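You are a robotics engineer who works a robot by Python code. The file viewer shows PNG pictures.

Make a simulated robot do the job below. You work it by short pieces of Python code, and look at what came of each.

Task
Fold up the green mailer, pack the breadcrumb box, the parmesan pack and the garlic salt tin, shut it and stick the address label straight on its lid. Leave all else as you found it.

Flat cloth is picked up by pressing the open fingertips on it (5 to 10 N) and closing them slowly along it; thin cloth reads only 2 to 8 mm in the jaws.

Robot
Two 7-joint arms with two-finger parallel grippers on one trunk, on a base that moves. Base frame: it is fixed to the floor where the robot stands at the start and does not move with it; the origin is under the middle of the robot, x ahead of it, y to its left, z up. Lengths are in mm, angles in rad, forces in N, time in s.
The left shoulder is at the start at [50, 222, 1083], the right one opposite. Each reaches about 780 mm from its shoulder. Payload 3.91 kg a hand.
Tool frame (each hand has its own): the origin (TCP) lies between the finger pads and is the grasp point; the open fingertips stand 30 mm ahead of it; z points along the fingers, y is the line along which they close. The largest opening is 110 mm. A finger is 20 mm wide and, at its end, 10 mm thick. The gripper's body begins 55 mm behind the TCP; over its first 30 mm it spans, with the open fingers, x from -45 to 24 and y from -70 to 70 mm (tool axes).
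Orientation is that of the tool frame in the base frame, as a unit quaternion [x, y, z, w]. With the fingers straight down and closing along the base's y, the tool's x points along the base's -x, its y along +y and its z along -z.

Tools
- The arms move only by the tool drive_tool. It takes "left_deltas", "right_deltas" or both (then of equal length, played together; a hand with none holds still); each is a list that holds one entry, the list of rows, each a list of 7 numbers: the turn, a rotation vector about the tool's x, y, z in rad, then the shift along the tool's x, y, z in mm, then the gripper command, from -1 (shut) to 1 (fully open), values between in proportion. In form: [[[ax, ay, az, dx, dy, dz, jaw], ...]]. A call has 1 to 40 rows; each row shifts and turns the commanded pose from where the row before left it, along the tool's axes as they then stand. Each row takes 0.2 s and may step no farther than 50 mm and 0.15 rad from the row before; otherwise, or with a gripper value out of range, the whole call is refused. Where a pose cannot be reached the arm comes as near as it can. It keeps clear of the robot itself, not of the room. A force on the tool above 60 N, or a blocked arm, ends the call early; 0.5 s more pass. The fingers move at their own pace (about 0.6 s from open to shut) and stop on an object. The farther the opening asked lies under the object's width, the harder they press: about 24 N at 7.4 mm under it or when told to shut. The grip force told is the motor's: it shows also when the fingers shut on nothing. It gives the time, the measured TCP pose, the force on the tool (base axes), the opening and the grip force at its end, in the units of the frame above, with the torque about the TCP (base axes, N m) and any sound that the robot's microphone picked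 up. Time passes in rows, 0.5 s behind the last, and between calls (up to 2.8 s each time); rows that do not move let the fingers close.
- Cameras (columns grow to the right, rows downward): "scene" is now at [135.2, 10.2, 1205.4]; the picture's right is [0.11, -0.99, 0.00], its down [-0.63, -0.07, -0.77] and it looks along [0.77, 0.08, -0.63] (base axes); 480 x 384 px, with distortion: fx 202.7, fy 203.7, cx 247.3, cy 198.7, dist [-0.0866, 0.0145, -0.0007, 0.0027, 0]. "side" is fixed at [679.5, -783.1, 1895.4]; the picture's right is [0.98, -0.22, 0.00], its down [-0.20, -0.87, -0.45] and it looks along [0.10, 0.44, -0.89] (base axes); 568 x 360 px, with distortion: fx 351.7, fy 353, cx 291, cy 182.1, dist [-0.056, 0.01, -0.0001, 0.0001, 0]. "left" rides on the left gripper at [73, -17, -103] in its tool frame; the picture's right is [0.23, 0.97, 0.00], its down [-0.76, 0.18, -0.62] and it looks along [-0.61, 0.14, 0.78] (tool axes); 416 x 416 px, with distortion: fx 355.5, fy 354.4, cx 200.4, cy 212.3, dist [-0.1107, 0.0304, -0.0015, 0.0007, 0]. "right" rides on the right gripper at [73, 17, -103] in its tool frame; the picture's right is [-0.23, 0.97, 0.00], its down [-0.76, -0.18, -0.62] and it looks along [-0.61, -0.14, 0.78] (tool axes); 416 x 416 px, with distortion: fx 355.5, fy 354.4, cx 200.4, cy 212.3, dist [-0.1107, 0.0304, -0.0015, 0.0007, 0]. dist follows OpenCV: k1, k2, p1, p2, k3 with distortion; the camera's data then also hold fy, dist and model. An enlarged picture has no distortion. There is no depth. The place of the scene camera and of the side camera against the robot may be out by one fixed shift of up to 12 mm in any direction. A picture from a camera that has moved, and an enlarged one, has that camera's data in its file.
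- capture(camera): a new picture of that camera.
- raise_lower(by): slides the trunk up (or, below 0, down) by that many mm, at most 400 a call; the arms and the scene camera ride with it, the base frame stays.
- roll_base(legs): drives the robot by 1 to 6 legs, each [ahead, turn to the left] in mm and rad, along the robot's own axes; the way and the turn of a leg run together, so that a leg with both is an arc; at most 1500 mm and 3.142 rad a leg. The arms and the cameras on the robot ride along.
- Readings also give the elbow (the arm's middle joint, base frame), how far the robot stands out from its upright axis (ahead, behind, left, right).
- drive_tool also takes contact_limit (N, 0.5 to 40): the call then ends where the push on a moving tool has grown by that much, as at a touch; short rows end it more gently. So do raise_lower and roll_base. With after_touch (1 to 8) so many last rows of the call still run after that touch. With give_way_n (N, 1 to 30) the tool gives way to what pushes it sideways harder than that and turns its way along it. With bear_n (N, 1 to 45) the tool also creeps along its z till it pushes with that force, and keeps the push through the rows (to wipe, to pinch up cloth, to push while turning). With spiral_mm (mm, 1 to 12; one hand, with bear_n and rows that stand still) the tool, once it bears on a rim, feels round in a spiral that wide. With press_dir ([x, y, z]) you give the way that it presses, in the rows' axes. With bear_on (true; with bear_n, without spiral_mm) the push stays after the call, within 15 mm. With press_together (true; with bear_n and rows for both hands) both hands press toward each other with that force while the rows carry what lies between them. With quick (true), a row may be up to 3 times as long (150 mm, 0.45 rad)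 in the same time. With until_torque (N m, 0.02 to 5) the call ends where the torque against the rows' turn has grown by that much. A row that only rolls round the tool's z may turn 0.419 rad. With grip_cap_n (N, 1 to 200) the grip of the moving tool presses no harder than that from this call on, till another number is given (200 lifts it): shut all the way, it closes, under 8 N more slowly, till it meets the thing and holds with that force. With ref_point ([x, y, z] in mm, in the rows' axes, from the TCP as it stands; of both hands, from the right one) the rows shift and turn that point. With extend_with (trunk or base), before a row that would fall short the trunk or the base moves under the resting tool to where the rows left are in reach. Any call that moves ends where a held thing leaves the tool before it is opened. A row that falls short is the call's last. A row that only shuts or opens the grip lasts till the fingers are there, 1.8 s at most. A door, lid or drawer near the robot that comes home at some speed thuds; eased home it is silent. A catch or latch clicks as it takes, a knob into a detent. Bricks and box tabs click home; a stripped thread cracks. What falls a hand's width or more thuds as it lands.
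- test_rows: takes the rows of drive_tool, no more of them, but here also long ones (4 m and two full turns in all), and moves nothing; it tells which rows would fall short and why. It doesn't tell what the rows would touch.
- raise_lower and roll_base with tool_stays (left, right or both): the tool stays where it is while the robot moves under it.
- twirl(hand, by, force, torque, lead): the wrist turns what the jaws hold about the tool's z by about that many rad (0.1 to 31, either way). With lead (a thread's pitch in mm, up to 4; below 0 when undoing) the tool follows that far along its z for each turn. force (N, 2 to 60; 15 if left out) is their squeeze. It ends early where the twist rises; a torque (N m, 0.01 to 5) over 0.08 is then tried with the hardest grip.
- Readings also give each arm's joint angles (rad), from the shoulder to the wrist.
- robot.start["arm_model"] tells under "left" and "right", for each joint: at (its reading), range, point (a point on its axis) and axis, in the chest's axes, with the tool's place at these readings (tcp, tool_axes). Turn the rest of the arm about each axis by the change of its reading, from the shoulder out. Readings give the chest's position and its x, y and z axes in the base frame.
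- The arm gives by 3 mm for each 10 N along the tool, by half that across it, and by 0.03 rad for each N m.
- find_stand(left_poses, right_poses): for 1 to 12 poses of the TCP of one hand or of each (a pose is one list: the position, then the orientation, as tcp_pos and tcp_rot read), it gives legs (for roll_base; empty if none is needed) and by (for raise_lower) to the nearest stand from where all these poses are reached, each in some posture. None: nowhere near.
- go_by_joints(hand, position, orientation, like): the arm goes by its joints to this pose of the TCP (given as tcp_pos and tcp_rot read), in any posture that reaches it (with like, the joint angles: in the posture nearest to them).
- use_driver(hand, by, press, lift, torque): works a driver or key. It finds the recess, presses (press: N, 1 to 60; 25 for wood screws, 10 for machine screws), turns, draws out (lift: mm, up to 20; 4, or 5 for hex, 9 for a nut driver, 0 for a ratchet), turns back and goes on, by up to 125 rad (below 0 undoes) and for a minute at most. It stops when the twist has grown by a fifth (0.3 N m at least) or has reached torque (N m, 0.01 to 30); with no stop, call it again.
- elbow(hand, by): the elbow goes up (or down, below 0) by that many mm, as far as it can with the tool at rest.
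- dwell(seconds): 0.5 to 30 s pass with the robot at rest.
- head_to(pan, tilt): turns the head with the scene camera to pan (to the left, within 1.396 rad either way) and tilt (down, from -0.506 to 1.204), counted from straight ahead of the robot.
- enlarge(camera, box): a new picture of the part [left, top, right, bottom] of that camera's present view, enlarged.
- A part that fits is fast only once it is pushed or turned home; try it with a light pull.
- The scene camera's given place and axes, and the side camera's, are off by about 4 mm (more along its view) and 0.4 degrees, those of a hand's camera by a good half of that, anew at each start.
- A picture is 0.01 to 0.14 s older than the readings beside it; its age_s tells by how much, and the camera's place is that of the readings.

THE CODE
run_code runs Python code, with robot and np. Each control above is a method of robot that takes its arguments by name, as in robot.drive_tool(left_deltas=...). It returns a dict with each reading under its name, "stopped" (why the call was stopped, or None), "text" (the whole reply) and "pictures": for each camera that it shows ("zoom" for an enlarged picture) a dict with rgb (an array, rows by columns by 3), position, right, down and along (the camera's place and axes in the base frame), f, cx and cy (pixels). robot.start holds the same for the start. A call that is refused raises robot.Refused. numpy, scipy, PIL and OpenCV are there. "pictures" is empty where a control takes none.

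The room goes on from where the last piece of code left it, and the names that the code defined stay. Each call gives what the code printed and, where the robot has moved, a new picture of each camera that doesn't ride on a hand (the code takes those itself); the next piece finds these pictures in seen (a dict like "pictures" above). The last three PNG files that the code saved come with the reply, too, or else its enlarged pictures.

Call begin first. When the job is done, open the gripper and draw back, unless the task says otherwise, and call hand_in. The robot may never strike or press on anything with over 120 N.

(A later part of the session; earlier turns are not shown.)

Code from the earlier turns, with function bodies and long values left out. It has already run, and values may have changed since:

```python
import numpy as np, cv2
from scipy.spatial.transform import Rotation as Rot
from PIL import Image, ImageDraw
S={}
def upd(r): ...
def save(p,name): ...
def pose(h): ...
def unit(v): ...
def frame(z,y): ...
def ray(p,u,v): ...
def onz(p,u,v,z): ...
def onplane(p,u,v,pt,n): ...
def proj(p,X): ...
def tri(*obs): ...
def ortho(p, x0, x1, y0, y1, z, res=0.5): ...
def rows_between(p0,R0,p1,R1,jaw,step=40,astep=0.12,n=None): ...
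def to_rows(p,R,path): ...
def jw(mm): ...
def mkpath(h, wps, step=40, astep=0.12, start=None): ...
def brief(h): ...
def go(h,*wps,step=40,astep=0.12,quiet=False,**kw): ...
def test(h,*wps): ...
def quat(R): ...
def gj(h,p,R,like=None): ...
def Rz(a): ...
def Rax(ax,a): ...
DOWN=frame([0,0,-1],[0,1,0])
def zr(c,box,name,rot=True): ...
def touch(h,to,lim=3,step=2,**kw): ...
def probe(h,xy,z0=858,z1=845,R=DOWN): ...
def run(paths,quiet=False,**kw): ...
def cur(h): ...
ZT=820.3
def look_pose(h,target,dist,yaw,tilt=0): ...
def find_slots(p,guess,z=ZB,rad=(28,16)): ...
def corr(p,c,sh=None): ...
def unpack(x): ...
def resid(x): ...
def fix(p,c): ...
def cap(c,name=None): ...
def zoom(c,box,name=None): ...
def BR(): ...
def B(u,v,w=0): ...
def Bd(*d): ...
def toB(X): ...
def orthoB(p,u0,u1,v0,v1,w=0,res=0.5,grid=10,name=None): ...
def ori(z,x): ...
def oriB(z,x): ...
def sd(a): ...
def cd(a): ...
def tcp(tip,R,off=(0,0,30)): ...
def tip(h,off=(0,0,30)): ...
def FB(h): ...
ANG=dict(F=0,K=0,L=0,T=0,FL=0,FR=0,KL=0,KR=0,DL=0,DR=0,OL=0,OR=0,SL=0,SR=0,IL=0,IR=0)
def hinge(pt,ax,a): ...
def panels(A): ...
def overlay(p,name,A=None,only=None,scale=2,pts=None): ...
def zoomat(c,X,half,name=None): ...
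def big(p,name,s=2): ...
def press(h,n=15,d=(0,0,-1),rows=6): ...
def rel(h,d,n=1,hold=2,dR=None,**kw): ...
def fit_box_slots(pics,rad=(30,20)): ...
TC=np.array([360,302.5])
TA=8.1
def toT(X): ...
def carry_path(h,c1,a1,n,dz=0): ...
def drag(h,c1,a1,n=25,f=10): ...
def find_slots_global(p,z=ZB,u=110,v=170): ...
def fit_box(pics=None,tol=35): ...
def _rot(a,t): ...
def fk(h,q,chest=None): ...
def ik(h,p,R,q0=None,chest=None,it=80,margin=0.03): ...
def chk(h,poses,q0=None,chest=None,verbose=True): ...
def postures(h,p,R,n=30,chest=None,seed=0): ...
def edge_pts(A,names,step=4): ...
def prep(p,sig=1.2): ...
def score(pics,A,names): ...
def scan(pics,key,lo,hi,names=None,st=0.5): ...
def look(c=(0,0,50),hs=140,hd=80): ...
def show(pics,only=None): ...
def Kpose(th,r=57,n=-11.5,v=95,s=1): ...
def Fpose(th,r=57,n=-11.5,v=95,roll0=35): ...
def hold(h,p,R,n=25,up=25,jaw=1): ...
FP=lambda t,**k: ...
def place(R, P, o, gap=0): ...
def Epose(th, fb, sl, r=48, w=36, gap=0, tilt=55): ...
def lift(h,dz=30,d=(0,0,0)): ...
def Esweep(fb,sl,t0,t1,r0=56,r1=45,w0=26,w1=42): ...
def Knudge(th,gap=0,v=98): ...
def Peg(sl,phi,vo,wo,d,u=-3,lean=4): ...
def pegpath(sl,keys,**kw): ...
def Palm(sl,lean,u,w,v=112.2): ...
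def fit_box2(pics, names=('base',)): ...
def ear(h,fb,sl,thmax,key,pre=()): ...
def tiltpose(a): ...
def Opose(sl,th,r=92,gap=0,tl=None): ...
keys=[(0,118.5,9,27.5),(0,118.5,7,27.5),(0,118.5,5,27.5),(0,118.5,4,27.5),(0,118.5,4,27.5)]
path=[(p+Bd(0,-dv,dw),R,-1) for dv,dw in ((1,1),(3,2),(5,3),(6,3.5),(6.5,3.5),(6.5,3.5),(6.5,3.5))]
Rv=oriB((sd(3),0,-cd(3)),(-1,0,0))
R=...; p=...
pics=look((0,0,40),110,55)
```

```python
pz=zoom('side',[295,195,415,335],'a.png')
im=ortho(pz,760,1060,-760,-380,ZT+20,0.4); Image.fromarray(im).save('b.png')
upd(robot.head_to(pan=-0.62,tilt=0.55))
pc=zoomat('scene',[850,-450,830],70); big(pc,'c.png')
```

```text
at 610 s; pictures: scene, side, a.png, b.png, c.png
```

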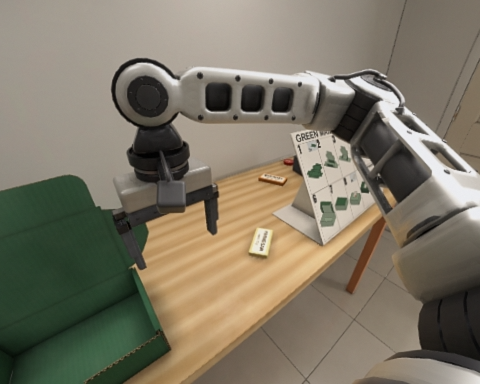

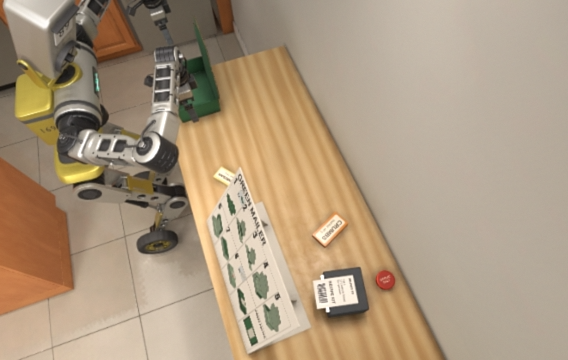

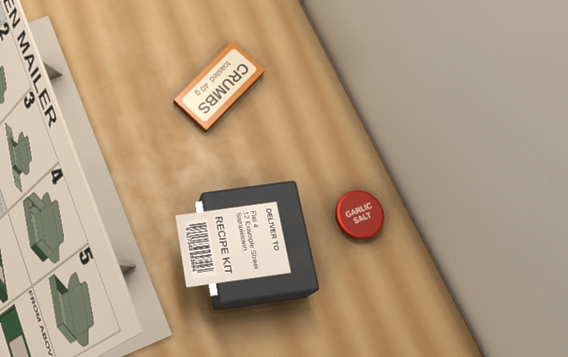

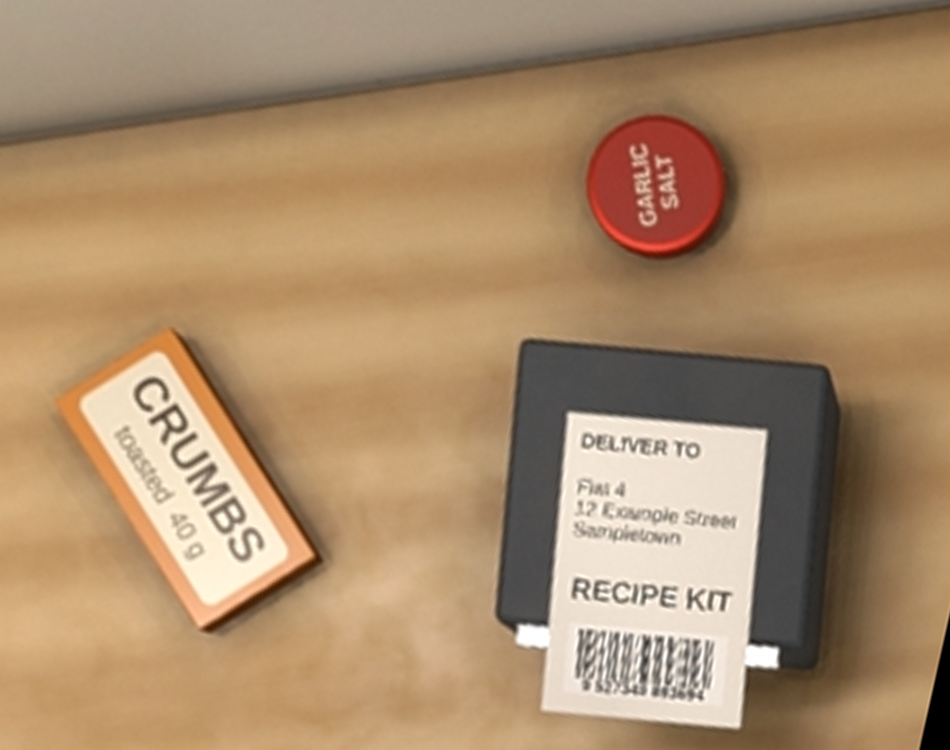

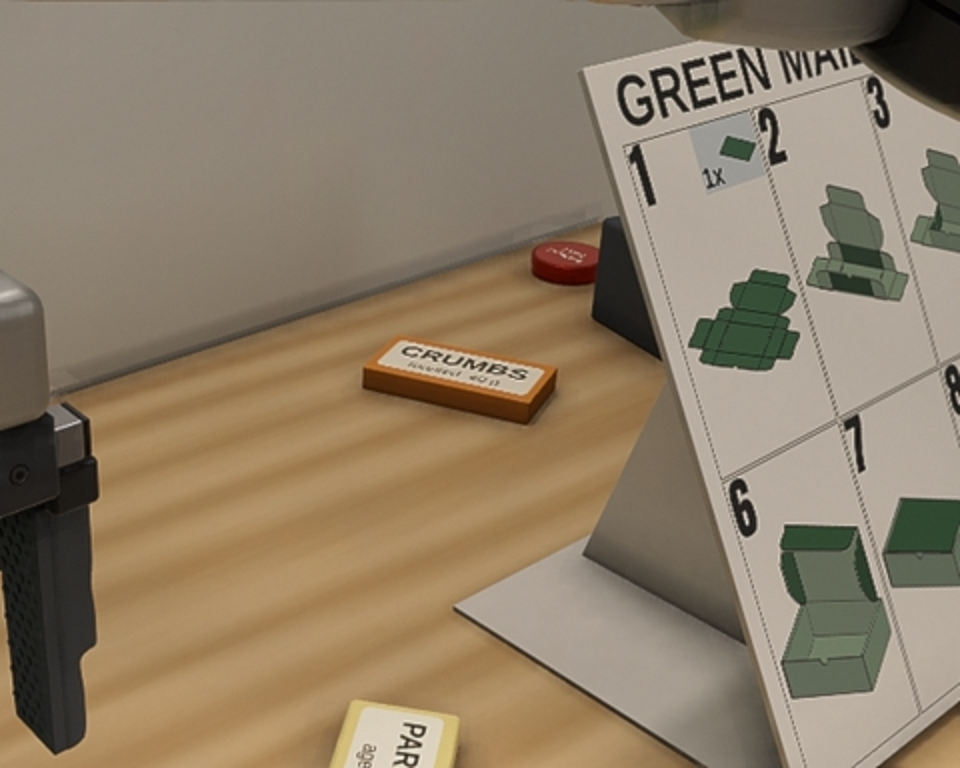

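```python
T=lambda a,b: tri((pc,a[0]/2-0.25,a[1]/2-0.25),(pz,*b))
print('crumb top corners',T((395,336),(233,41)),T((364,367),(174,99)),T((529,402),(206,128)),T((557,366),(265,72)))
print('tin',T((568,254),(359,214)))
print('disp top',T((603,218),(296,181)))
pz2=zoom('side',[190,155,330,360],'a.png')
big(pz2,'a.png')
pc2=zoomat('scene',[600,-330,930],110); big(pc2,'b.png')
```

```text
crumb top corners (array([ 893.3 , -412.99,  859.54]), [5.4376775633475605, 5.437677563347623]) (array([ 843.66, -419.2 ,  835.31]), [49.21492778468616, 49.21492778468606]) (array([ 844.99, -494.4 ,  810.35]), [2.483472059781857, 2.4834720597820645]) (array([ 885.81, -486.78,  848.06]), [49.83491255510423, 49.834912555104346])
tin (array([ 986.94, -641.38,  835.79]), [0.3311374629488307, 0.33113746294860025])
disp top (array([ 912.39, -599.43,  894.12]), [0.3730444275128853, 0.3730444275128535])
at 610 s; pictures: a.png, b.png
```

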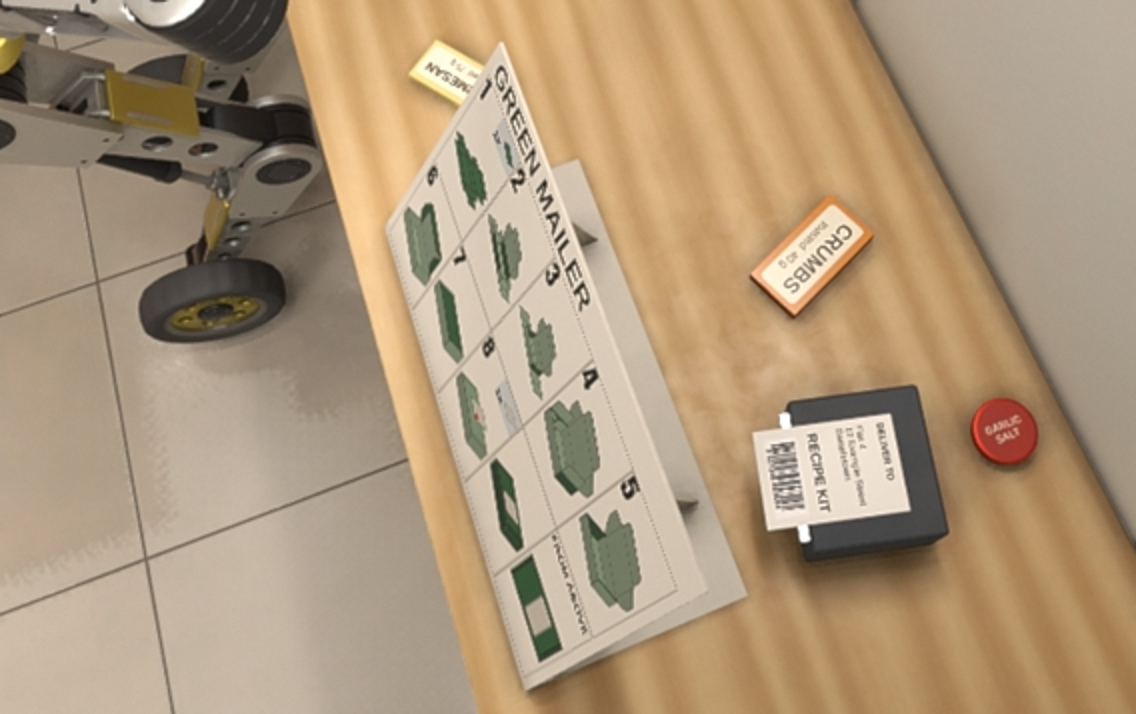

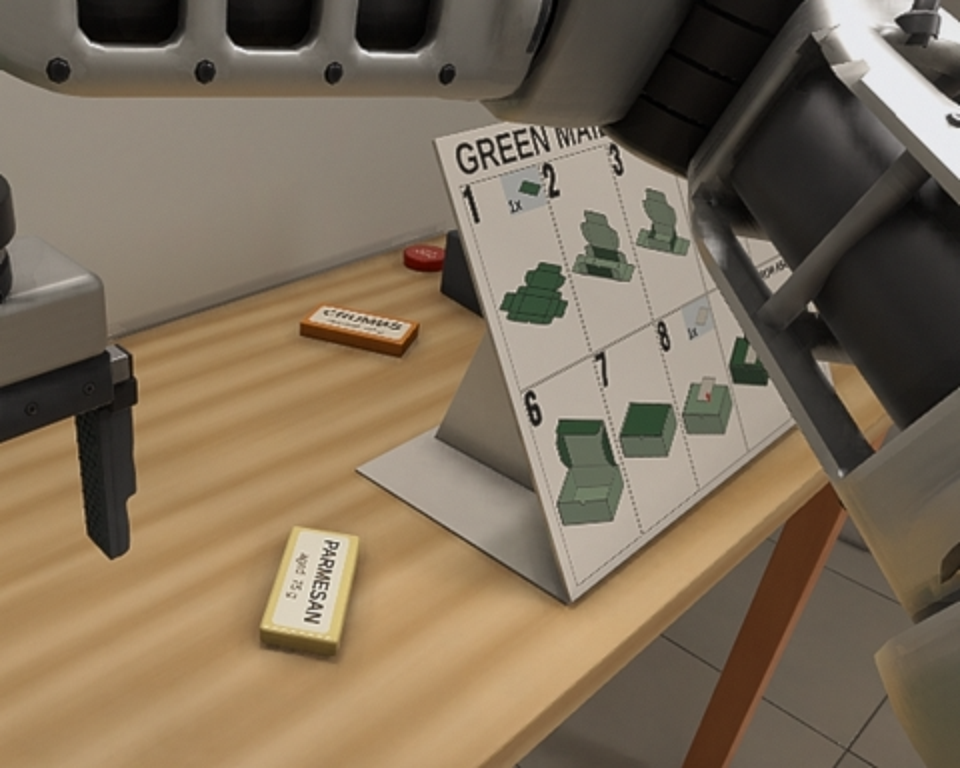

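```python
hf=lambda a:(a[0]/2-0.25,a[1]/2-0.25)
print('crumb',T((395,336),(265,72)),T((364,367),(233,41)),T((529,402),(174,99)),T((557,366),(206,128)),sep='\n')
T2=lambda a,b: tri((pc2,*hf(a)),(pz2,*hf(b)))
print('card TL',T2((435,138),(501,42)),'BL',T2((573,598),(387,226)),'plate',T2((356,469),(578,159)))
print('parm',T2((261,627),(436,40)),T2((338,641),(409,72)))
zp=836
print([onz(pc2,*hf(a),zp) for a in [(261,627),(338,641),(359,535),(294,527)]])
print('card TR',onz(pz2,*hf((706,598)),1058),'BR',onz(pz2,*hf((526,689)),823),'plate R',onz(pz2,*hf((747,594)),822))
print('label',[onz(pz2,*hf(a),895) for a in [(753,434),(767,531),(891,414),(911,512)]])
print('disp',[onz(pz2,*hf(a),894) for a in [(787,402),(915,386),(945,537),(810,561)]])
```

```text
crumb
(array([ 931.72, -447.72,  833.56]), [1.228822940200441, 1.2288229402003523])
(array([ 901.68, -401.05,  835.69]), [1.1044151741438466, 1.1044151741439168])
(array([ 809.52, -458.96,  836.31]), [0.523539005365848, 0.5235390053658336])
(array([ 838.09, -503.88,  837.64]), [0.9074458933047483, 0.9074458933049854])
card TL (array([ 637.09, -314.54, 1084.65]), [0.34937494016577575, 0.34937494016568127]) BL (array([ 490.11, -337.34,  827.93]), [1.463418168627358, 1.4634181686274301]) plate (array([ 677.18, -307.24,  823.15]), [0.4482578367272982, 0.4482578367273196])
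parm (array([ 562.77, -152.63,  833.35]), [0.22462974142713601, 0.22462974142707506]) (array([ 531.02, -184.48,  834.59]), [1.352924219311276, 1.352924219311252])
[array([ 560.8, -151.2,  836. ]), array([ 528.71, -184.27,  836.  ]), array([ 599.21, -251.74,  836.  ]), array([ 628.69, -218.21,  836.  ])]
card TR [ 700.86 -728.06 1058.  ] BR [ 553.75 -747.38  823.  ] plate R [ 741.71 -717.96  822.  ]
label [array([ 770.97, -607.19,  895.  ]), array([ 763.42, -681.42,  895.  ]), array([ 884.19, -616.34,  895.  ]), array([ 877.1 , -692.48,  895.  ])]
disp [array([ 804.44, -588.28,  894.  ]), array([ 910.31, -598.74,  894.  ]), array([ 897.49, -715.92,  894.  ]), array([ 790.39, -709.83,  894.  ])]
at 610 s; pictures: none, as the robot has not moved
```

```python
PARM=np.array([580,-201.]); CRUMB=np.array([870.3,-452.9]); TIN=np.array([987,-641.4])
def Rdown(yaw,lean=0): return Rz(yaw)@Rax([0,1,0],-lean)@DOWN
ch=(np.array([294,-432,1235.]),Rz(-67))
q0=[1.9,0.6,-1.5,1.5,-1.3,1.8,-2.2]
poses=[(np.r_[CRUMB,1000],Rdown(31.5)),(np.r_[CRUMB,853],Rdown(31.5)),(np.r_[TIN,1000],Rdown(8,15)),(np.r_[TIN-[8,0],853],Rdown(8,15)),(np.array([850,-350,1000]),Rdown(40)),(np.array([760,-190,853]),Rdown(60)),(np.array([680,-110,853]),Rdown(60))]
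chk('left',poses,q0=q0,chest=ch)
print(S['trunk travel left (down, up)'],S['chest position'],S['left_joint angles'],S['right_joint angles'])
```

```text
[ 1.7   1.96 -1.81  1.96 -1.66  1.48 -1.41] err 0.0 0.000 elbow [ 743. -196. 1218.] wrist [ 870. -453. 1190.]
[ 1.63  1.74 -2.29  1.75 -1.72  0.92 -1.35] err 0.0 0.000 elbow [ 777. -245. 1220.] wrist [ 870. -453. 1043.]
[ 1.77  1.21 -2.03  1.27 -1.69  1.28 -1.74] err 0.0 0.000 elbow [ 816. -395. 1250.] wrist [ 938. -648. 1184.]
[ 1.41  1.04 -2.1   1.07 -1.61  0.9  -1.68] err 0.1 0.000 elbow [ 810. -442. 1199.] wrist [ 930. -648. 1037.]
[ 1.74  2.31 -1.78  2.05 -1.71  1.55 -1.52] err 0.1 0.000 elbow [ 661. -132. 1200.] wrist [ 850. -350. 1190.]
[ 1.38  2.52 -2.34  1.92 -1.75  0.69 -1.51] err 0.0 0.000 elbow [ 598. -106. 1267.] wrist [ 760. -190. 1043.]
[ 1.13  2.54 -2.54  1.89 -1.41  0.34 -1.89] err 12.5 0.021 elbow [ 596. -117. 1322.] wrist [ 693. -116. 1050.]
[-314.0, 169.0] [132.2, 81.1, 1072.9] [1.587, 1.173, -1.129, 2.157, -1.353, 1.918, -2.053] [1.957, 0.648, -1.583, 1.991, 1.897, -1.63, 1.292]
at 610 s; pictures: none, as the robot has not moved
```

```python
r=upd(robot.raise_lower(by=165))
run({'left':mkpath('left',[([430,340,1175],Rdown(20,5),1)],step=25),'right':mkpath('right',[([430,-120,1175],Rdown(0,15),1)],step=25)})
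print(S['left_elbow'],S['right_elbow'],S['stands out'],S['chest position'])
upd(robot.head_to(pan=0.3,tilt=0.8))
r=upd(robot.roll_base(legs=[[-50,0],[0,-1.265]])); print(r['text'][-60:],r['stopped'],S['robot x, y, heading'])
```

```text
>> right hand out of reach, approached as far as the arm can: row 7 (row 7: joint 4 at its end (1 is at the shoulder); short by 3.0 mm and 0.0 rad)
  left: p=[ 430.3  338.7 1175.4] z=[ 0.08  0.03 -1.  ] y=[-0.34  0.94 -0.  ] F=[0.7 0.4 0.2] open=110.0 grip=0.1
  right: p=[ 429.1 -116.8 1177. ] z=[ 0.25 -0.   -0.97] y=[-0.01  1.   -0.  ] F=[-0.6  0.   1.2] open=109.7 grip=0.1
     err [-0.9  3.2  2. ] 0.013
[289.5, 576.4, 1267.1] [336.3, -397.2, 1300.8] [363.0, 293.0, 541.0, 549.0] [131.6, 79.7, 1236.4]
, -0.0002], [0.0002, 0.0, 1.0]]
head pan, tilt: [0.3, 0.799] None [83.5, 79.3, -1.168]
at 621 s; pictures: scene, side
```

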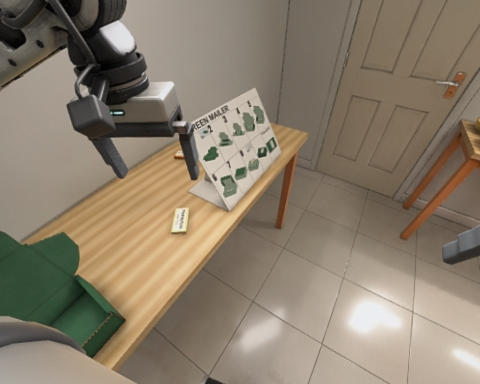

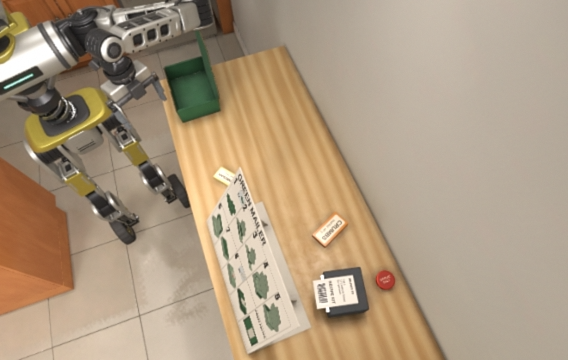

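```python
pz=zoom('side',[0,60,220,260]); 
x,y,hd=S['robot x, y, heading']; M=Rz(np.degrees(hd))
im=Image.fromarray(pz['rgb']).resize((pz['rgb'].shape[1]*2,pz['rgb'].shape[0]*2),Image.BICUBIC); d=ImageDraw.Draw(im)
for z,col in ((700,'red'),(800,'lime'),(900,'cyan')):
    q=np.array([[100,170,z],[100,-170,z],[-200,-170,z],[-200,170,z],[100,170,z]])@M.T+[x,y,0]
    d.line([tuple(u*2) for u in proj(pz,q)],fill=col)
d.line([tuple(u*2) for u in proj(pz,[[x,y,0],[x,y,1200]])],fill='yellow')
im.save('a.png')
```

```text
at 621 s; pictures: a.png
```

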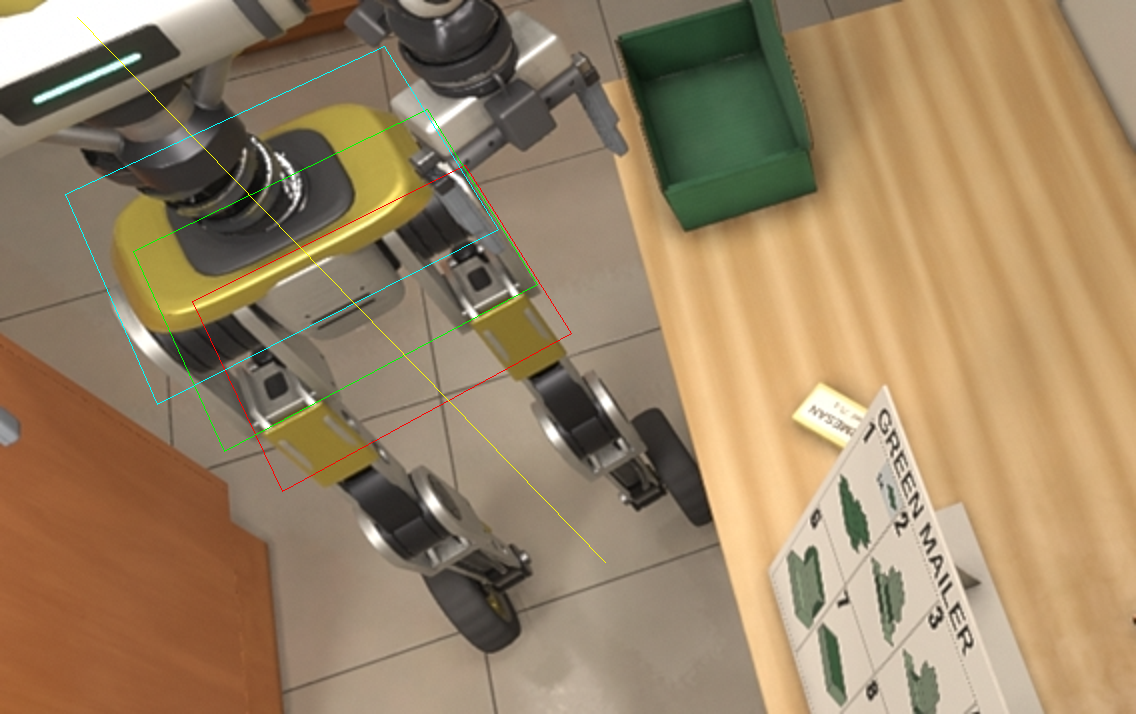

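```python
p=zoom('scene',[230,120,380,240],'a.png'); p0=cap('scene')
print('leg',toT(onz(p0,279,228,0)),'corner',toT(onz(p0,307,133,ZT)))
def fromT(d,l): return TC+Rz(TA)[:2,:2]@np.array([d,l])
tgt=fromT(-225,-830); print(tgt, toT(S['robot x, y, heading'][:2]))
dv=tgt-np.array(S['robot x, y, heading'][:2]); print(np.linalg.norm(dv),np.degrees(np.arctan2(dv[1],dv[0])))
ch=(np.r_[tgt,1236.],Rz(-72))
chk('left',poses[:4],q0=q0,chest=ch)
```

```text
leg [   49.44 -1274.09] corner [    9.95 -1328.49]
[ 254.19 -550.92] [-305.19 -182.01]
652.9290065787858 -74.845299860256
[ 1.82  2.35 -1.76  1.78 -1.74  1.6  -1.89] err 0.0 0.000 elbow [ 638. -282. 1184.] wrist [ 870. -453. 1190.]
[ 2.01  2.31 -2.26  1.58 -1.88  1.23 -1.92] err 0.1 0.000 elbow [ 647. -300. 1145.] wrist [ 870. -453. 1043.]
[ 2.07  1.7  -2.16  1.39 -1.85  1.35 -2.  ] err 0.0 0.000 elbow [ 759. -424. 1216.] wrist [ 938. -648. 1184.]
[ 1.7   1.42 -2.53  1.2  -1.51  0.71 -1.88] err 0.1 0.000 elbow [ 777. -495. 1227.] wrist [ 930. -648. 1037.]
at 621 s; pictures: a.png
```

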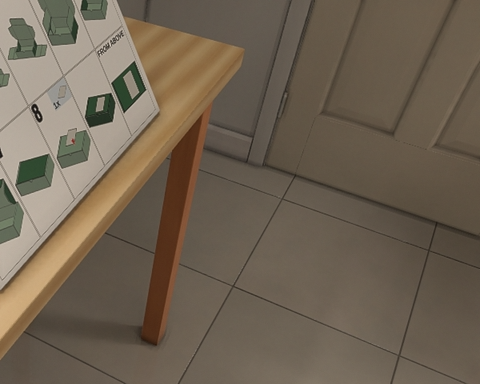

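```python
def drive(legs,**kw):
    r=upd(robot.roll_base(legs=legs,**kw)); x,y,hd=S['robot x, y, heading']
    extra=[l for l in r['text'].split('\n') if not l.startswith(('t:','left_','right_','trunk travel','robot x','stands out','chest ','head pan','left joints allow','right joints allow'))]
    print('base',x,y,round(np.degrees(hd),1),'T',toT([x,y]),r['stopped'],extra); return r
def turn_to(deg): return drive([[0,float(np.radians(deg)-S['robot x, y, heading'][2])]])
cTL=np.array([637,-314.5,1085]);cBL=np.array([490,-337,823]);cW=np.array([63.7,-410,0])
CARDP=np.array([cBL+(cTL-cBL)*a+cW*b for a in np.linspace(0,1,20) for b in np.linspace(0,1,28)])
def arm_pts(h,q=None,chest=None):
    P,R,pts,_=fk(h,S[h+'_joint angles'] if q is None else q,chest); out=[]
    for a,b,rad in ((pts[1],pts[3],62),(pts[3],pts[5],58),(pts[5],P-R[:,2]*100,52)):
        out+=[(*(a+(b-a)*s),rad) for s in np.linspace(0,1,12)]
    cy=-17 if h=='left' else 17
    out+=[(*(P+R@np.array([0,y,-75])),32) for y in (-50,-25,0,25,50)]+[(*(P+R@np.array([75,cy,-108])),28),(*(P+R@np.array([-30,0,-85])),30)]
    return np.array(out)
def clear(h,q=None,chest=None,pts=None):
    A=arm_pts(h,q,chest); pts=CARDP if pts is None else pts
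    D=np.linalg.norm(A[:,None,:3]-pts[None],axis=2).min(1)-A[:,3]; i=np.argmin(D); return round(float(D[i])),int(i)
turn_to(-74.8); print(clear('left'))
drive([[470,0]]); print(clear('left'),S['left_joint angles'],S['left_elbow']); brief('left')
upd(robot.head_to(pan=1.1,tilt=0.6))
```

```text
base 80.8 77.8 -74.8 T [-308.08 -183.12] None []
(285, 40)
base 205.7 -381.9 -74.1 T [-249.19 -655.83] None []
(112, 8) [1.717, 1.087, -1.213, 2.264, -1.281, 1.883, -1.667] [720.6, -448.4, 1267.6]
  left: p=[ 514.6 -628.1 1175.8] z=[ 0.04 -0.07 -1.  ] y=[ 0.87  0.5  -0.  ] F=[0.1 0.5 0.2] open=110.0 grip=0.1
at 627 s; pictures: scene, side
```

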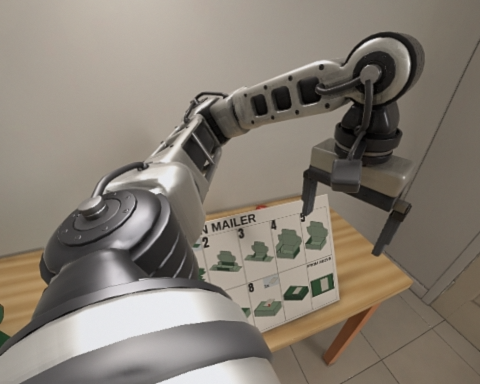

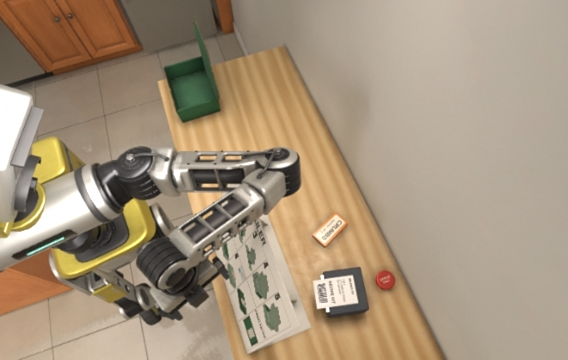

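```python
def safe_go(h,p,R,jaw=None,seg=40,minc=25,**kw):
    p0,R0=pose(h); n=int(max(1,np.ceil(np.linalg.norm(np.array(p)-p0)/seg),np.ceil(np.linalg.norm(Rot.from_matrix(R0.T@R).as_rotvec())/0.25)))
    for q,Q,_ in rows_between(p0,R0,np.array(p,float),R,0,n=n):
        qj,ep,er=ik(h,q,Q); c=clear(h,qj)
        if c[0]<minc: print('  would be close to card',c,q); return False
        r=go(h,(q,Q,jaw),step=15,astep=0.08,quiet=True,**kw)
        if r['stopped']: brief(h); return False
    brief(h); print('  clear',clear(h),'elbow',S[h+'_elbow'],'joints',S[h+'_joint angles']); return True
safe_go('left',[800,-480,1170],Rdown(20,5),1) and safe_go('left',[860,-460,1050],Rdown(31.5,0),1)
pl=cap('left'); big(pl,'a.png'); Image.fromarray(ortho(pl,780,960,-540,-360,835.5,0.25)).save('b.png')
```

```text
left: p=[ 800.2 -482.  1170.5] z=[ 0.08  0.03 -1.  ] y=[-0.34  0.94  0.  ] F=[-0.9  0.6 -0.3] open=110.0 grip=0.1
  clear (108, 7) elbow [698.9, -234.1, 1257.0] joints [1.398, 1.855, -1.018, 1.834, -1.511, 1.939, -1.513]
  left: p=[ 859.8 -461.4 1049.7] z=[-0.    0.01 -1.  ] y=[-0.52  0.85  0.01] F=[-0.4 -0.3  0.3] open=110.0 grip=0.1
  clear (117, 7) elbow [693.5, -226.7, 1268.7] joints [1.218, 1.892, -1.337, 1.613, -1.464, 1.47, -1.566]
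at 641 s; pictures: scene, side, a.png, b.png
```

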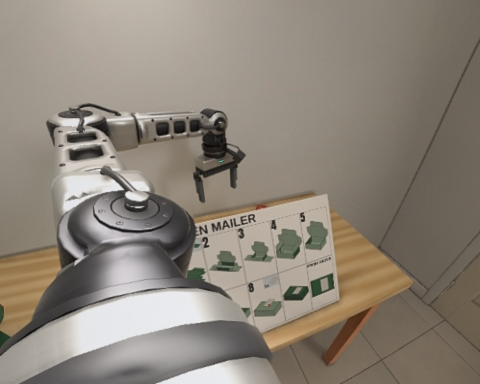

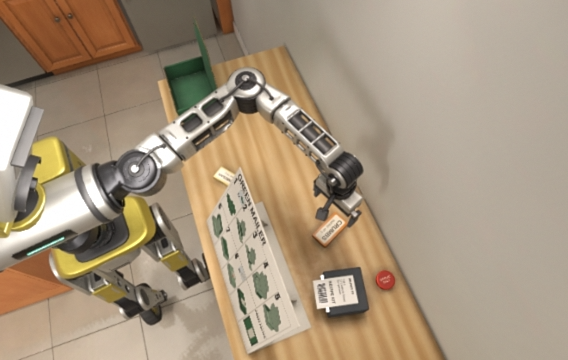

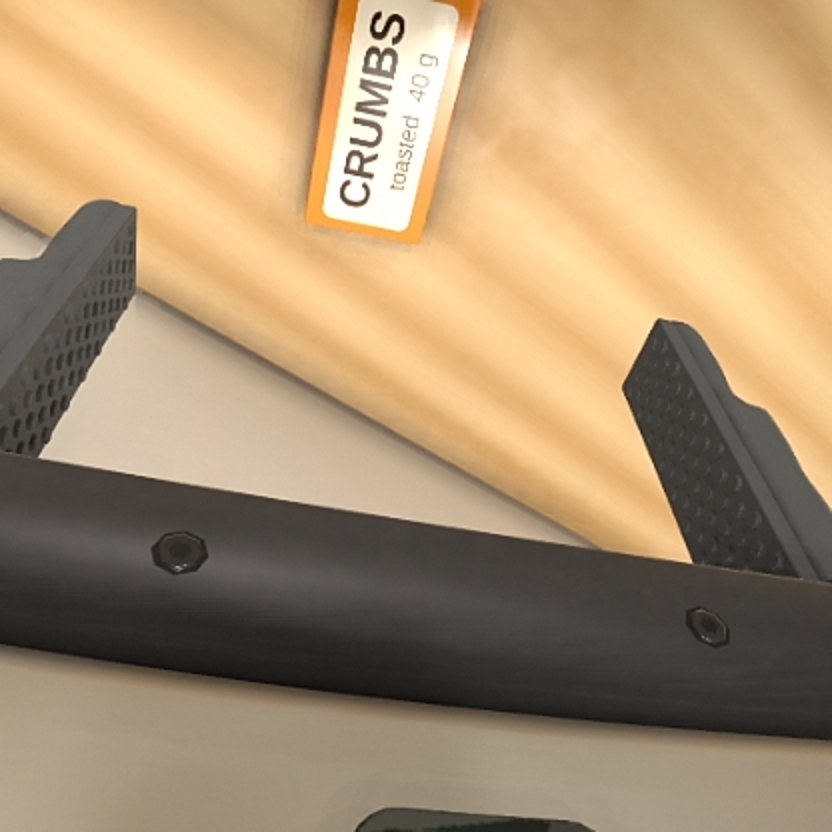

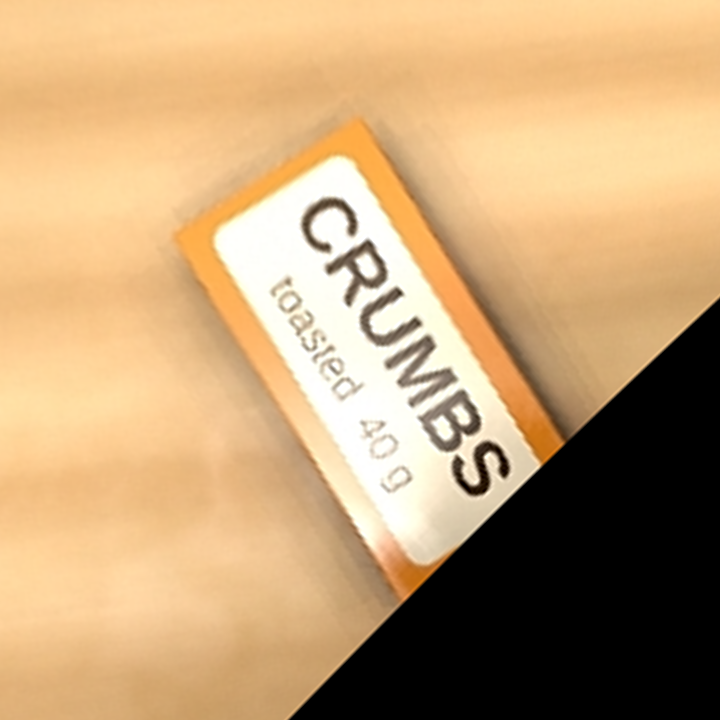

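```python
Rl=Rdown(-90,32)
safe_go('left',[815,-470,1020],Rdown(-30,15),1) and safe_go('left',[810,-490,965],Rl,1)
pl2=cap('left'); Image.fromarray(pl2['rgb']).rotate(180).resize((832,832),Image.BICUBIC).save('a.png')
pl3=zoomat('left',[800,-630,890],75); Image.fromarray(pl3['rgb']).rotate(180).resize((832,832),Image.BICUBIC).save('b.png')
```

```text
left: p=[ 815.8 -471.  1019.6] z=[ 0.23 -0.12 -0.97] y=[0.5  0.87 0.  ] F=[-0.1  0.1  0.5] open=110.0 grip=0.0
  clear (39, 41) elbow [669.8, -188.0, 1279.7] joints [1.225, 2.054, -1.487, 2.012, -1.717, 1.119, -2.334]
  >> left hand out of reach, approached as far as the arm can: row 3 (row 3: joint 7 at its end (1 is at the shoulder); short by 5.0 mm and 0.07 rad)
  >> left hand out of reach, approached as far as the arm can: row 1 (row 1: joint 7 at its end (1 is at the shoulder); short by 3.0 mm and 0.052 rad)
  >> left hand out of reach, approached as far as the arm can: row 1 (row 1: joint 7 at its end (1 is at the shoulder); short by 4.0 mm and 0.07 rad)
  left: p=[ 809.6 -482.2  991.4] z=[ 0.17 -0.37 -0.91] y=[ 0.87  0.49 -0.04] F=[-0.7  0.6  0.3] open=110.0 grip=0.0
  clear (61, 36) elbow [659.5, -180.9, 1288.6] joints [1.213, 2.103, -1.655, 1.986, -1.58, 0.723, -3.005]
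at 650 s; pictures: scene, side, a.png, b.png
```

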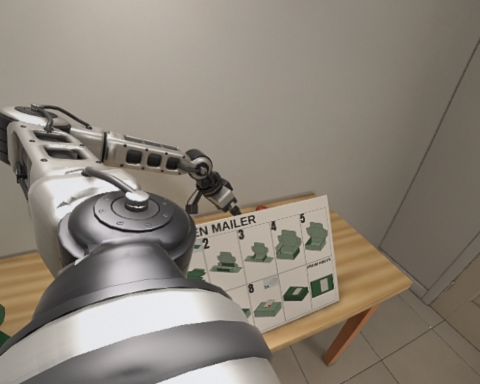

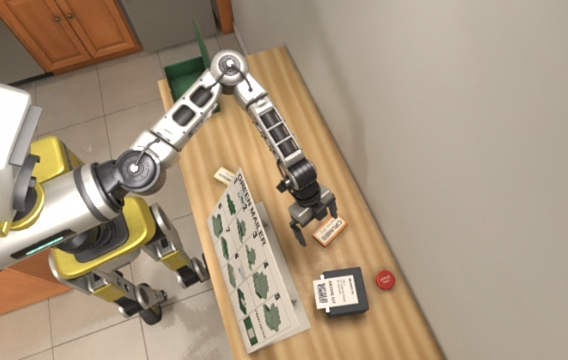

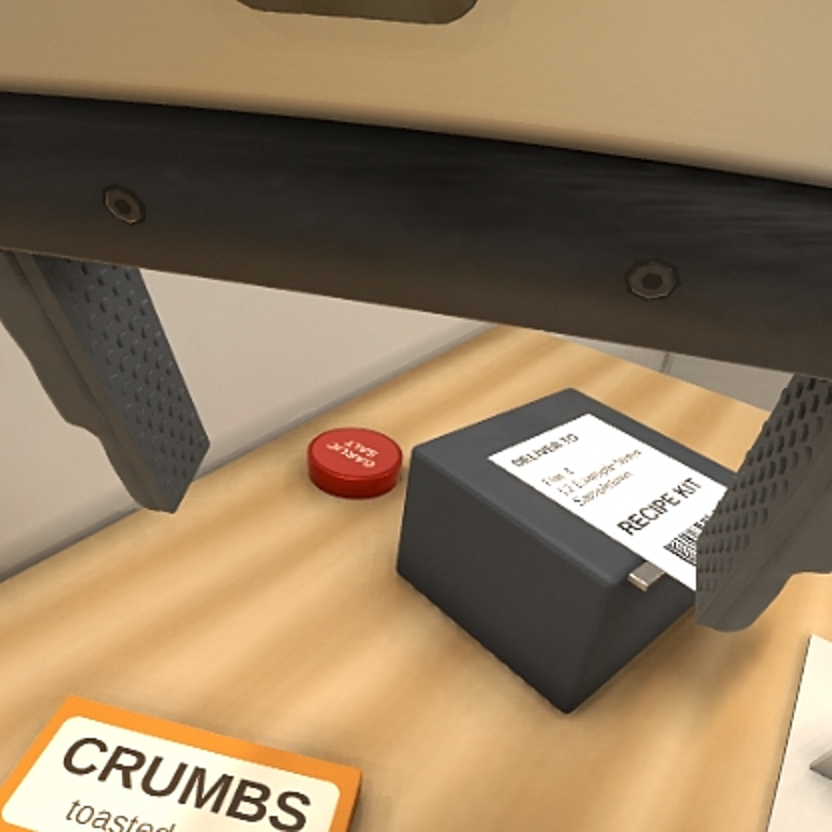

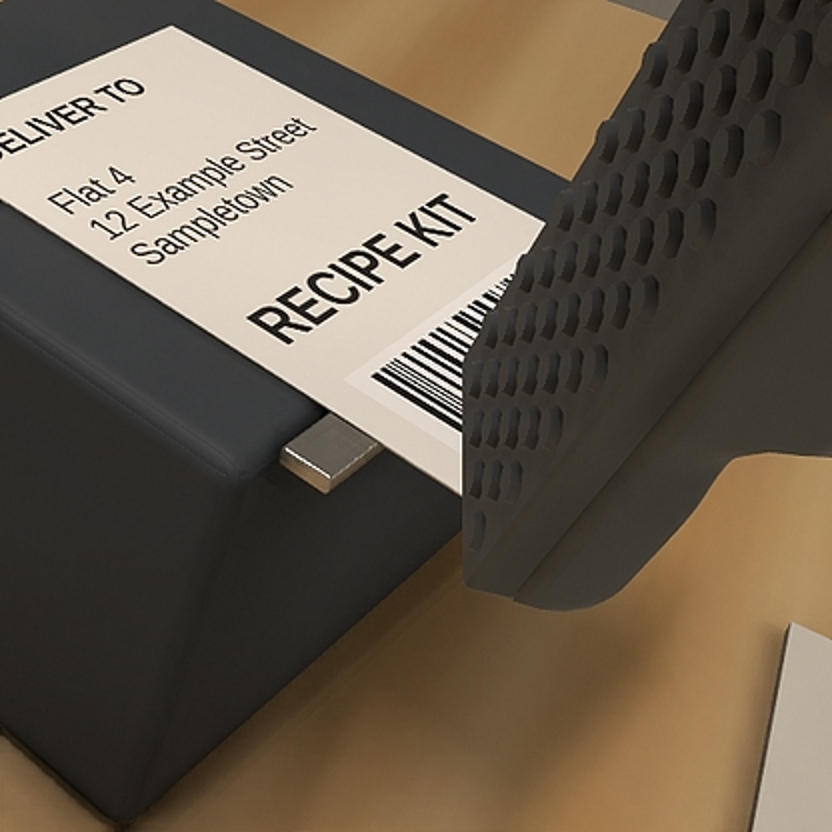

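```python
CRUMB=np.array([869.7,-455.7]); Rg=Rdown(32)
ok=safe_go('left',[835,-465,1000],Rdown(-20,12),1) and safe_go('left',np.r_[CRUMB,940],Rg,jw(85))
if ok:
    go('left',(np.r_[CRUMB,885],Rg),step=15); big(cap('left'),'a.png')
    r=go('left',(np.r_[CRUMB,853.5],Rg),step=5,contact_limit=5)
    p,R=pose('left'); run({'left':[(p,R,-1)]*8},grip_cap_n=12)
    go('left',(p+[0,0,30],R),step=6); big(cap('left'),'b.png'); print(clear('left'))
```

```text
left: p=[ 834.5 -465.9  998.6] z=[ 0.2  -0.08 -0.98] y=[ 0.34  0.94 -0.  ] F=[ 0.  -0.6 -0.1] open=110.0 grip=0.1
  clear (53, 41) elbow [680.6, -206.5, 1283.9] joints [1.112, 1.991, -1.471, 1.894, -1.672, 1.072, -2.22]
  left: p=[ 870.7 -455.6  940.4] z=[-0.  0. -1.] y=[-0.53  0.85  0.  ] F=[-0.4 -0.1 -0.1] open=84.9 grip=0.1
  clear (107, 7) elbow [709.0, -254.4, 1259.4] joints [1.044, 1.791, -1.543, 1.499, -1.414, 1.098, -1.611]
  left: p=[ 868.8 -456.4  887.1] z=[-0. -0. -1.] y=[-0.53  0.85 -0.  ] F=[ 0.1 -0.7  0. ] open=84.9 grip=0.1
  left: p=[ 871.4 -455.5  852.7] z=[-0. -0. -1.] y=[-0.54  0.84 -0.  ] F=[-0.3  0.3  0.7] open=84.9 grip=0.1
  left: p=[ 871.3 -455.7  851.8] z=[ 0.  0. -1.] y=[-0.54  0.84 -0.  ] F=[-0.8  0.5 -0.2] open=55.0 grip=10.2
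  left: p=[ 871.5 -455.   883.7] z=[ 0.   -0.01 -1.  ] y=[-0.53  0.85 -0.01] F=[-0.5  1.  -0.7] open=55.0 grip=10.7
(95, 8)
at 666 s; pictures: scene, side, a.png, b.png
```

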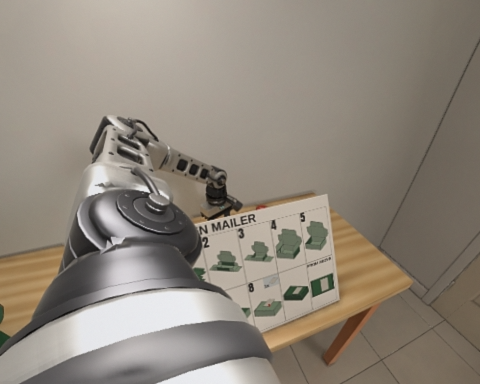

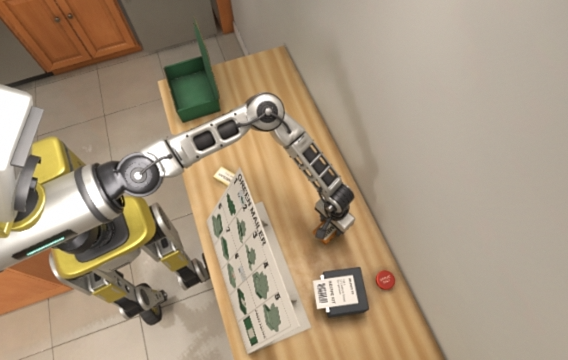

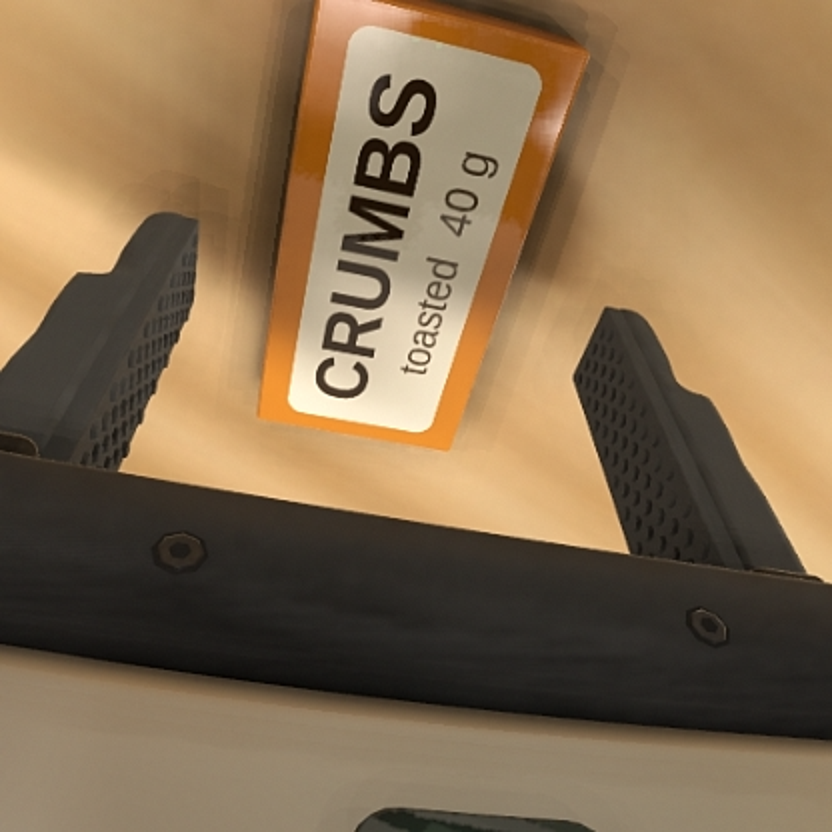

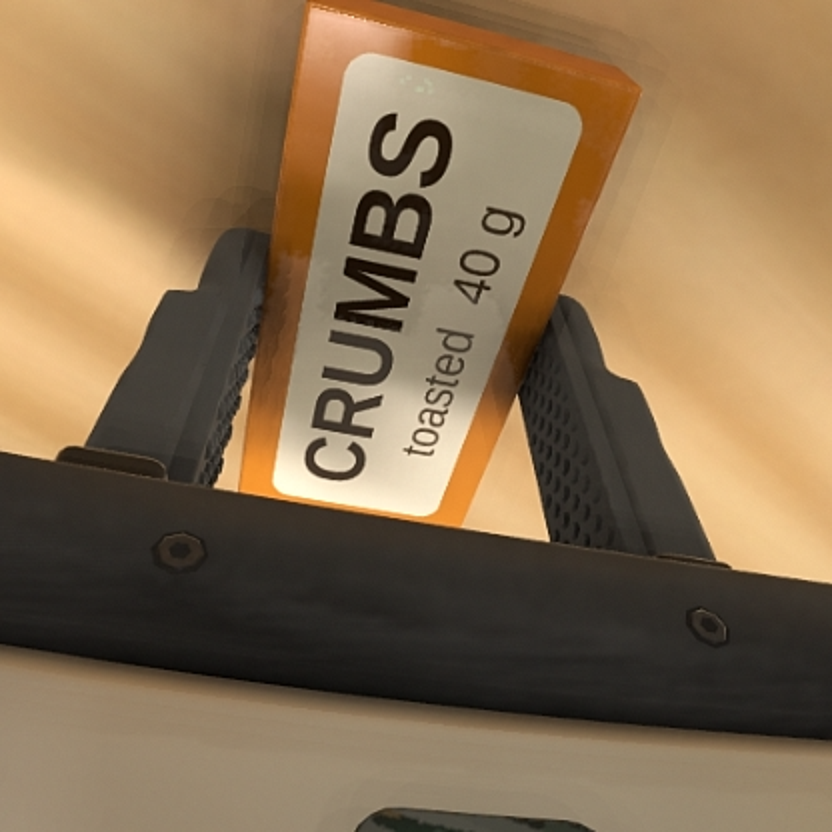

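```python
STC=np.array([715,-140.]); Rs=Rdown(30)
chk('left',[(np.array([820,-320,930]),Rg),(np.r_[STC,920],Rs),(np.r_[STC,853],Rs)])
ok=safe_go('left',[865,-440,930],Rg) and safe_go('left',[820,-300,930],Rg)
r=drive([[-130,0]]); brief('left'); print(clear('left'))
```

```text
[ 0.92  2.14 -1.77  1.76 -1.29  0.79 -1.82] err 0.1 0.000 elbow [ 657. -190. 1319.] wrist [ 820. -320. 1120.]
[ 1.01  2.54 -2.23  1.85 -1.16  0.55 -2.4 ] err 0.0 0.000 elbow [ 556. -124. 1351.] wrist [ 715. -140. 1110.]
[ 1.17  2.38 -2.44  1.73 -1.22  0.43 -2.35] err 0.0 0.000 elbow [ 589. -125. 1303.] wrist [ 715. -140. 1043.]
  left: p=[ 866.3 -437.7  930.5] z=[ 0.  0. -1.] y=[-0.53  0.85 -0.  ] F=[-0.6  0.  -0.3] open=55.0 grip=10.3
  clear (110, 7) elbow [704.5, -246.6, 1263.0] joints [1.014, 1.829, -1.573, 1.531, -1.391, 1.037, -1.634]
  left: p=[ 819.  -299.   929.2] z=[ 0.  0. -1.] y=[-0.53  0.85 -0.  ] F=[-0.2  0.6 -0.5] open=55.0 grip=10.1
  clear (101, 41) elbow [642.3, -168.8, 1309.1] joints [1.059, 2.185, -1.855, 1.747, -1.346, 0.838, -1.859]
base 170.2 -255.0 -74.6 T [-266.46 -525.2 ] None []
  left: p=[ 783.3 -173.3  928.9] z=[ 0.  0. -1.] y=[-0.53  0.85 -0.  ] F=[-0.1  0.6 -0.8] open=55.0 grip=10.7
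(107, 41)
at 673 s; pictures: scene, side
```

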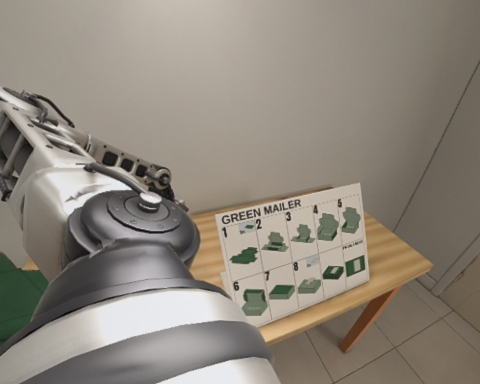

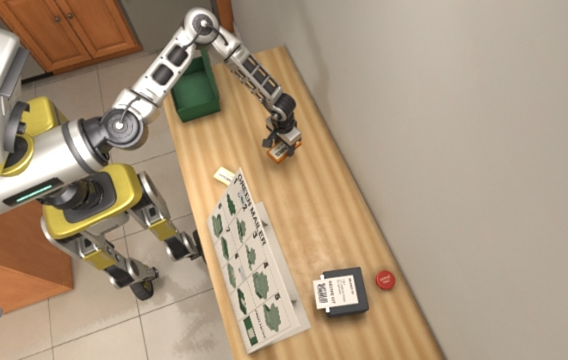

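```python
STC=np.array([700,-75.]); Rs=Rdown(25)
def setdown(h,xy,R,z0,z1,jaw,up=70):
    go(h,(np.r_[xy,z0],R),step=10,quiet=True)
    r=touch(h,np.r_[xy,z1],3,1.5); p,R_=pose(h)
    run({h:[(p,R_,jaw)]*5},quiet=True); go(h,(p+[0,0,up],R_),step=12,quiet=True); return p
if safe_go('left',np.r_[STC,915],Rs):
    pC_=setdown('left',STC,Rs,865,845,jw(80))
    pl=cap('left'); big(pl,'a.png')
    safe_go('left',[770,-170,1060],Rdown(20,5),1) and safe_go('left',[790,-260,1150],Rdown(10,10),1)
    print(S['left_elbow'])
```

```text
left: p=[701.1 -73.9 913.5] z=[ 0.  0. -1.] y=[-0.42  0.91 -0.  ] F=[0.2 0.1 0.1] open=55.0 grip=10.3
  clear (173, 41) elbow [548.8, -8.9, 1342.6] joints [1.016, 2.436, -2.129, 1.913, -1.337, 0.583, -2.189]
  >> stopped in row 12 (left hand): the force on the tool changed by as much as was asked; the commanded pose now lies on the row's line, as far along as the tool got
  left: p=[699.5 -73.7 851.5] z=[-0.  0. -1.] y=[-0.43  0.9   0.  ] F=[ 1.1 -0.4 -0.1] open=55.0 grip=10.0
     err [-0.5  1.3  6.5] 0.002
  left: p=[ 770.8 -169.3 1060.2] z=[ 0.08  0.03 -1.  ] y=[-0.34  0.94 -0.  ] F=[ 0.3  0.1 -0.3] open=109.9 grip=0.0
  clear (113, 41) elbow [547.9, -54.7, 1414.0] joints [0.698, 2.498, -1.475, 1.948, -1.107, 0.887, -2.14]
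  left: p=[ 790.8 -259.7 1148.5] z=[ 0.17  0.03 -0.98] y=[-0.17  0.99  0.  ] F=[-0.3 -0.1  0.3] open=109.9 grip=0.0
  clear (144, 41) elbow [567.3, -60.8, 1403.9] joints [0.73, 2.423, -1.044, 1.909, -1.189, 1.213, -2.044]
[567.3, -60.8, 1403.9]
at 695 s; pictures: scene, side, a.png
```

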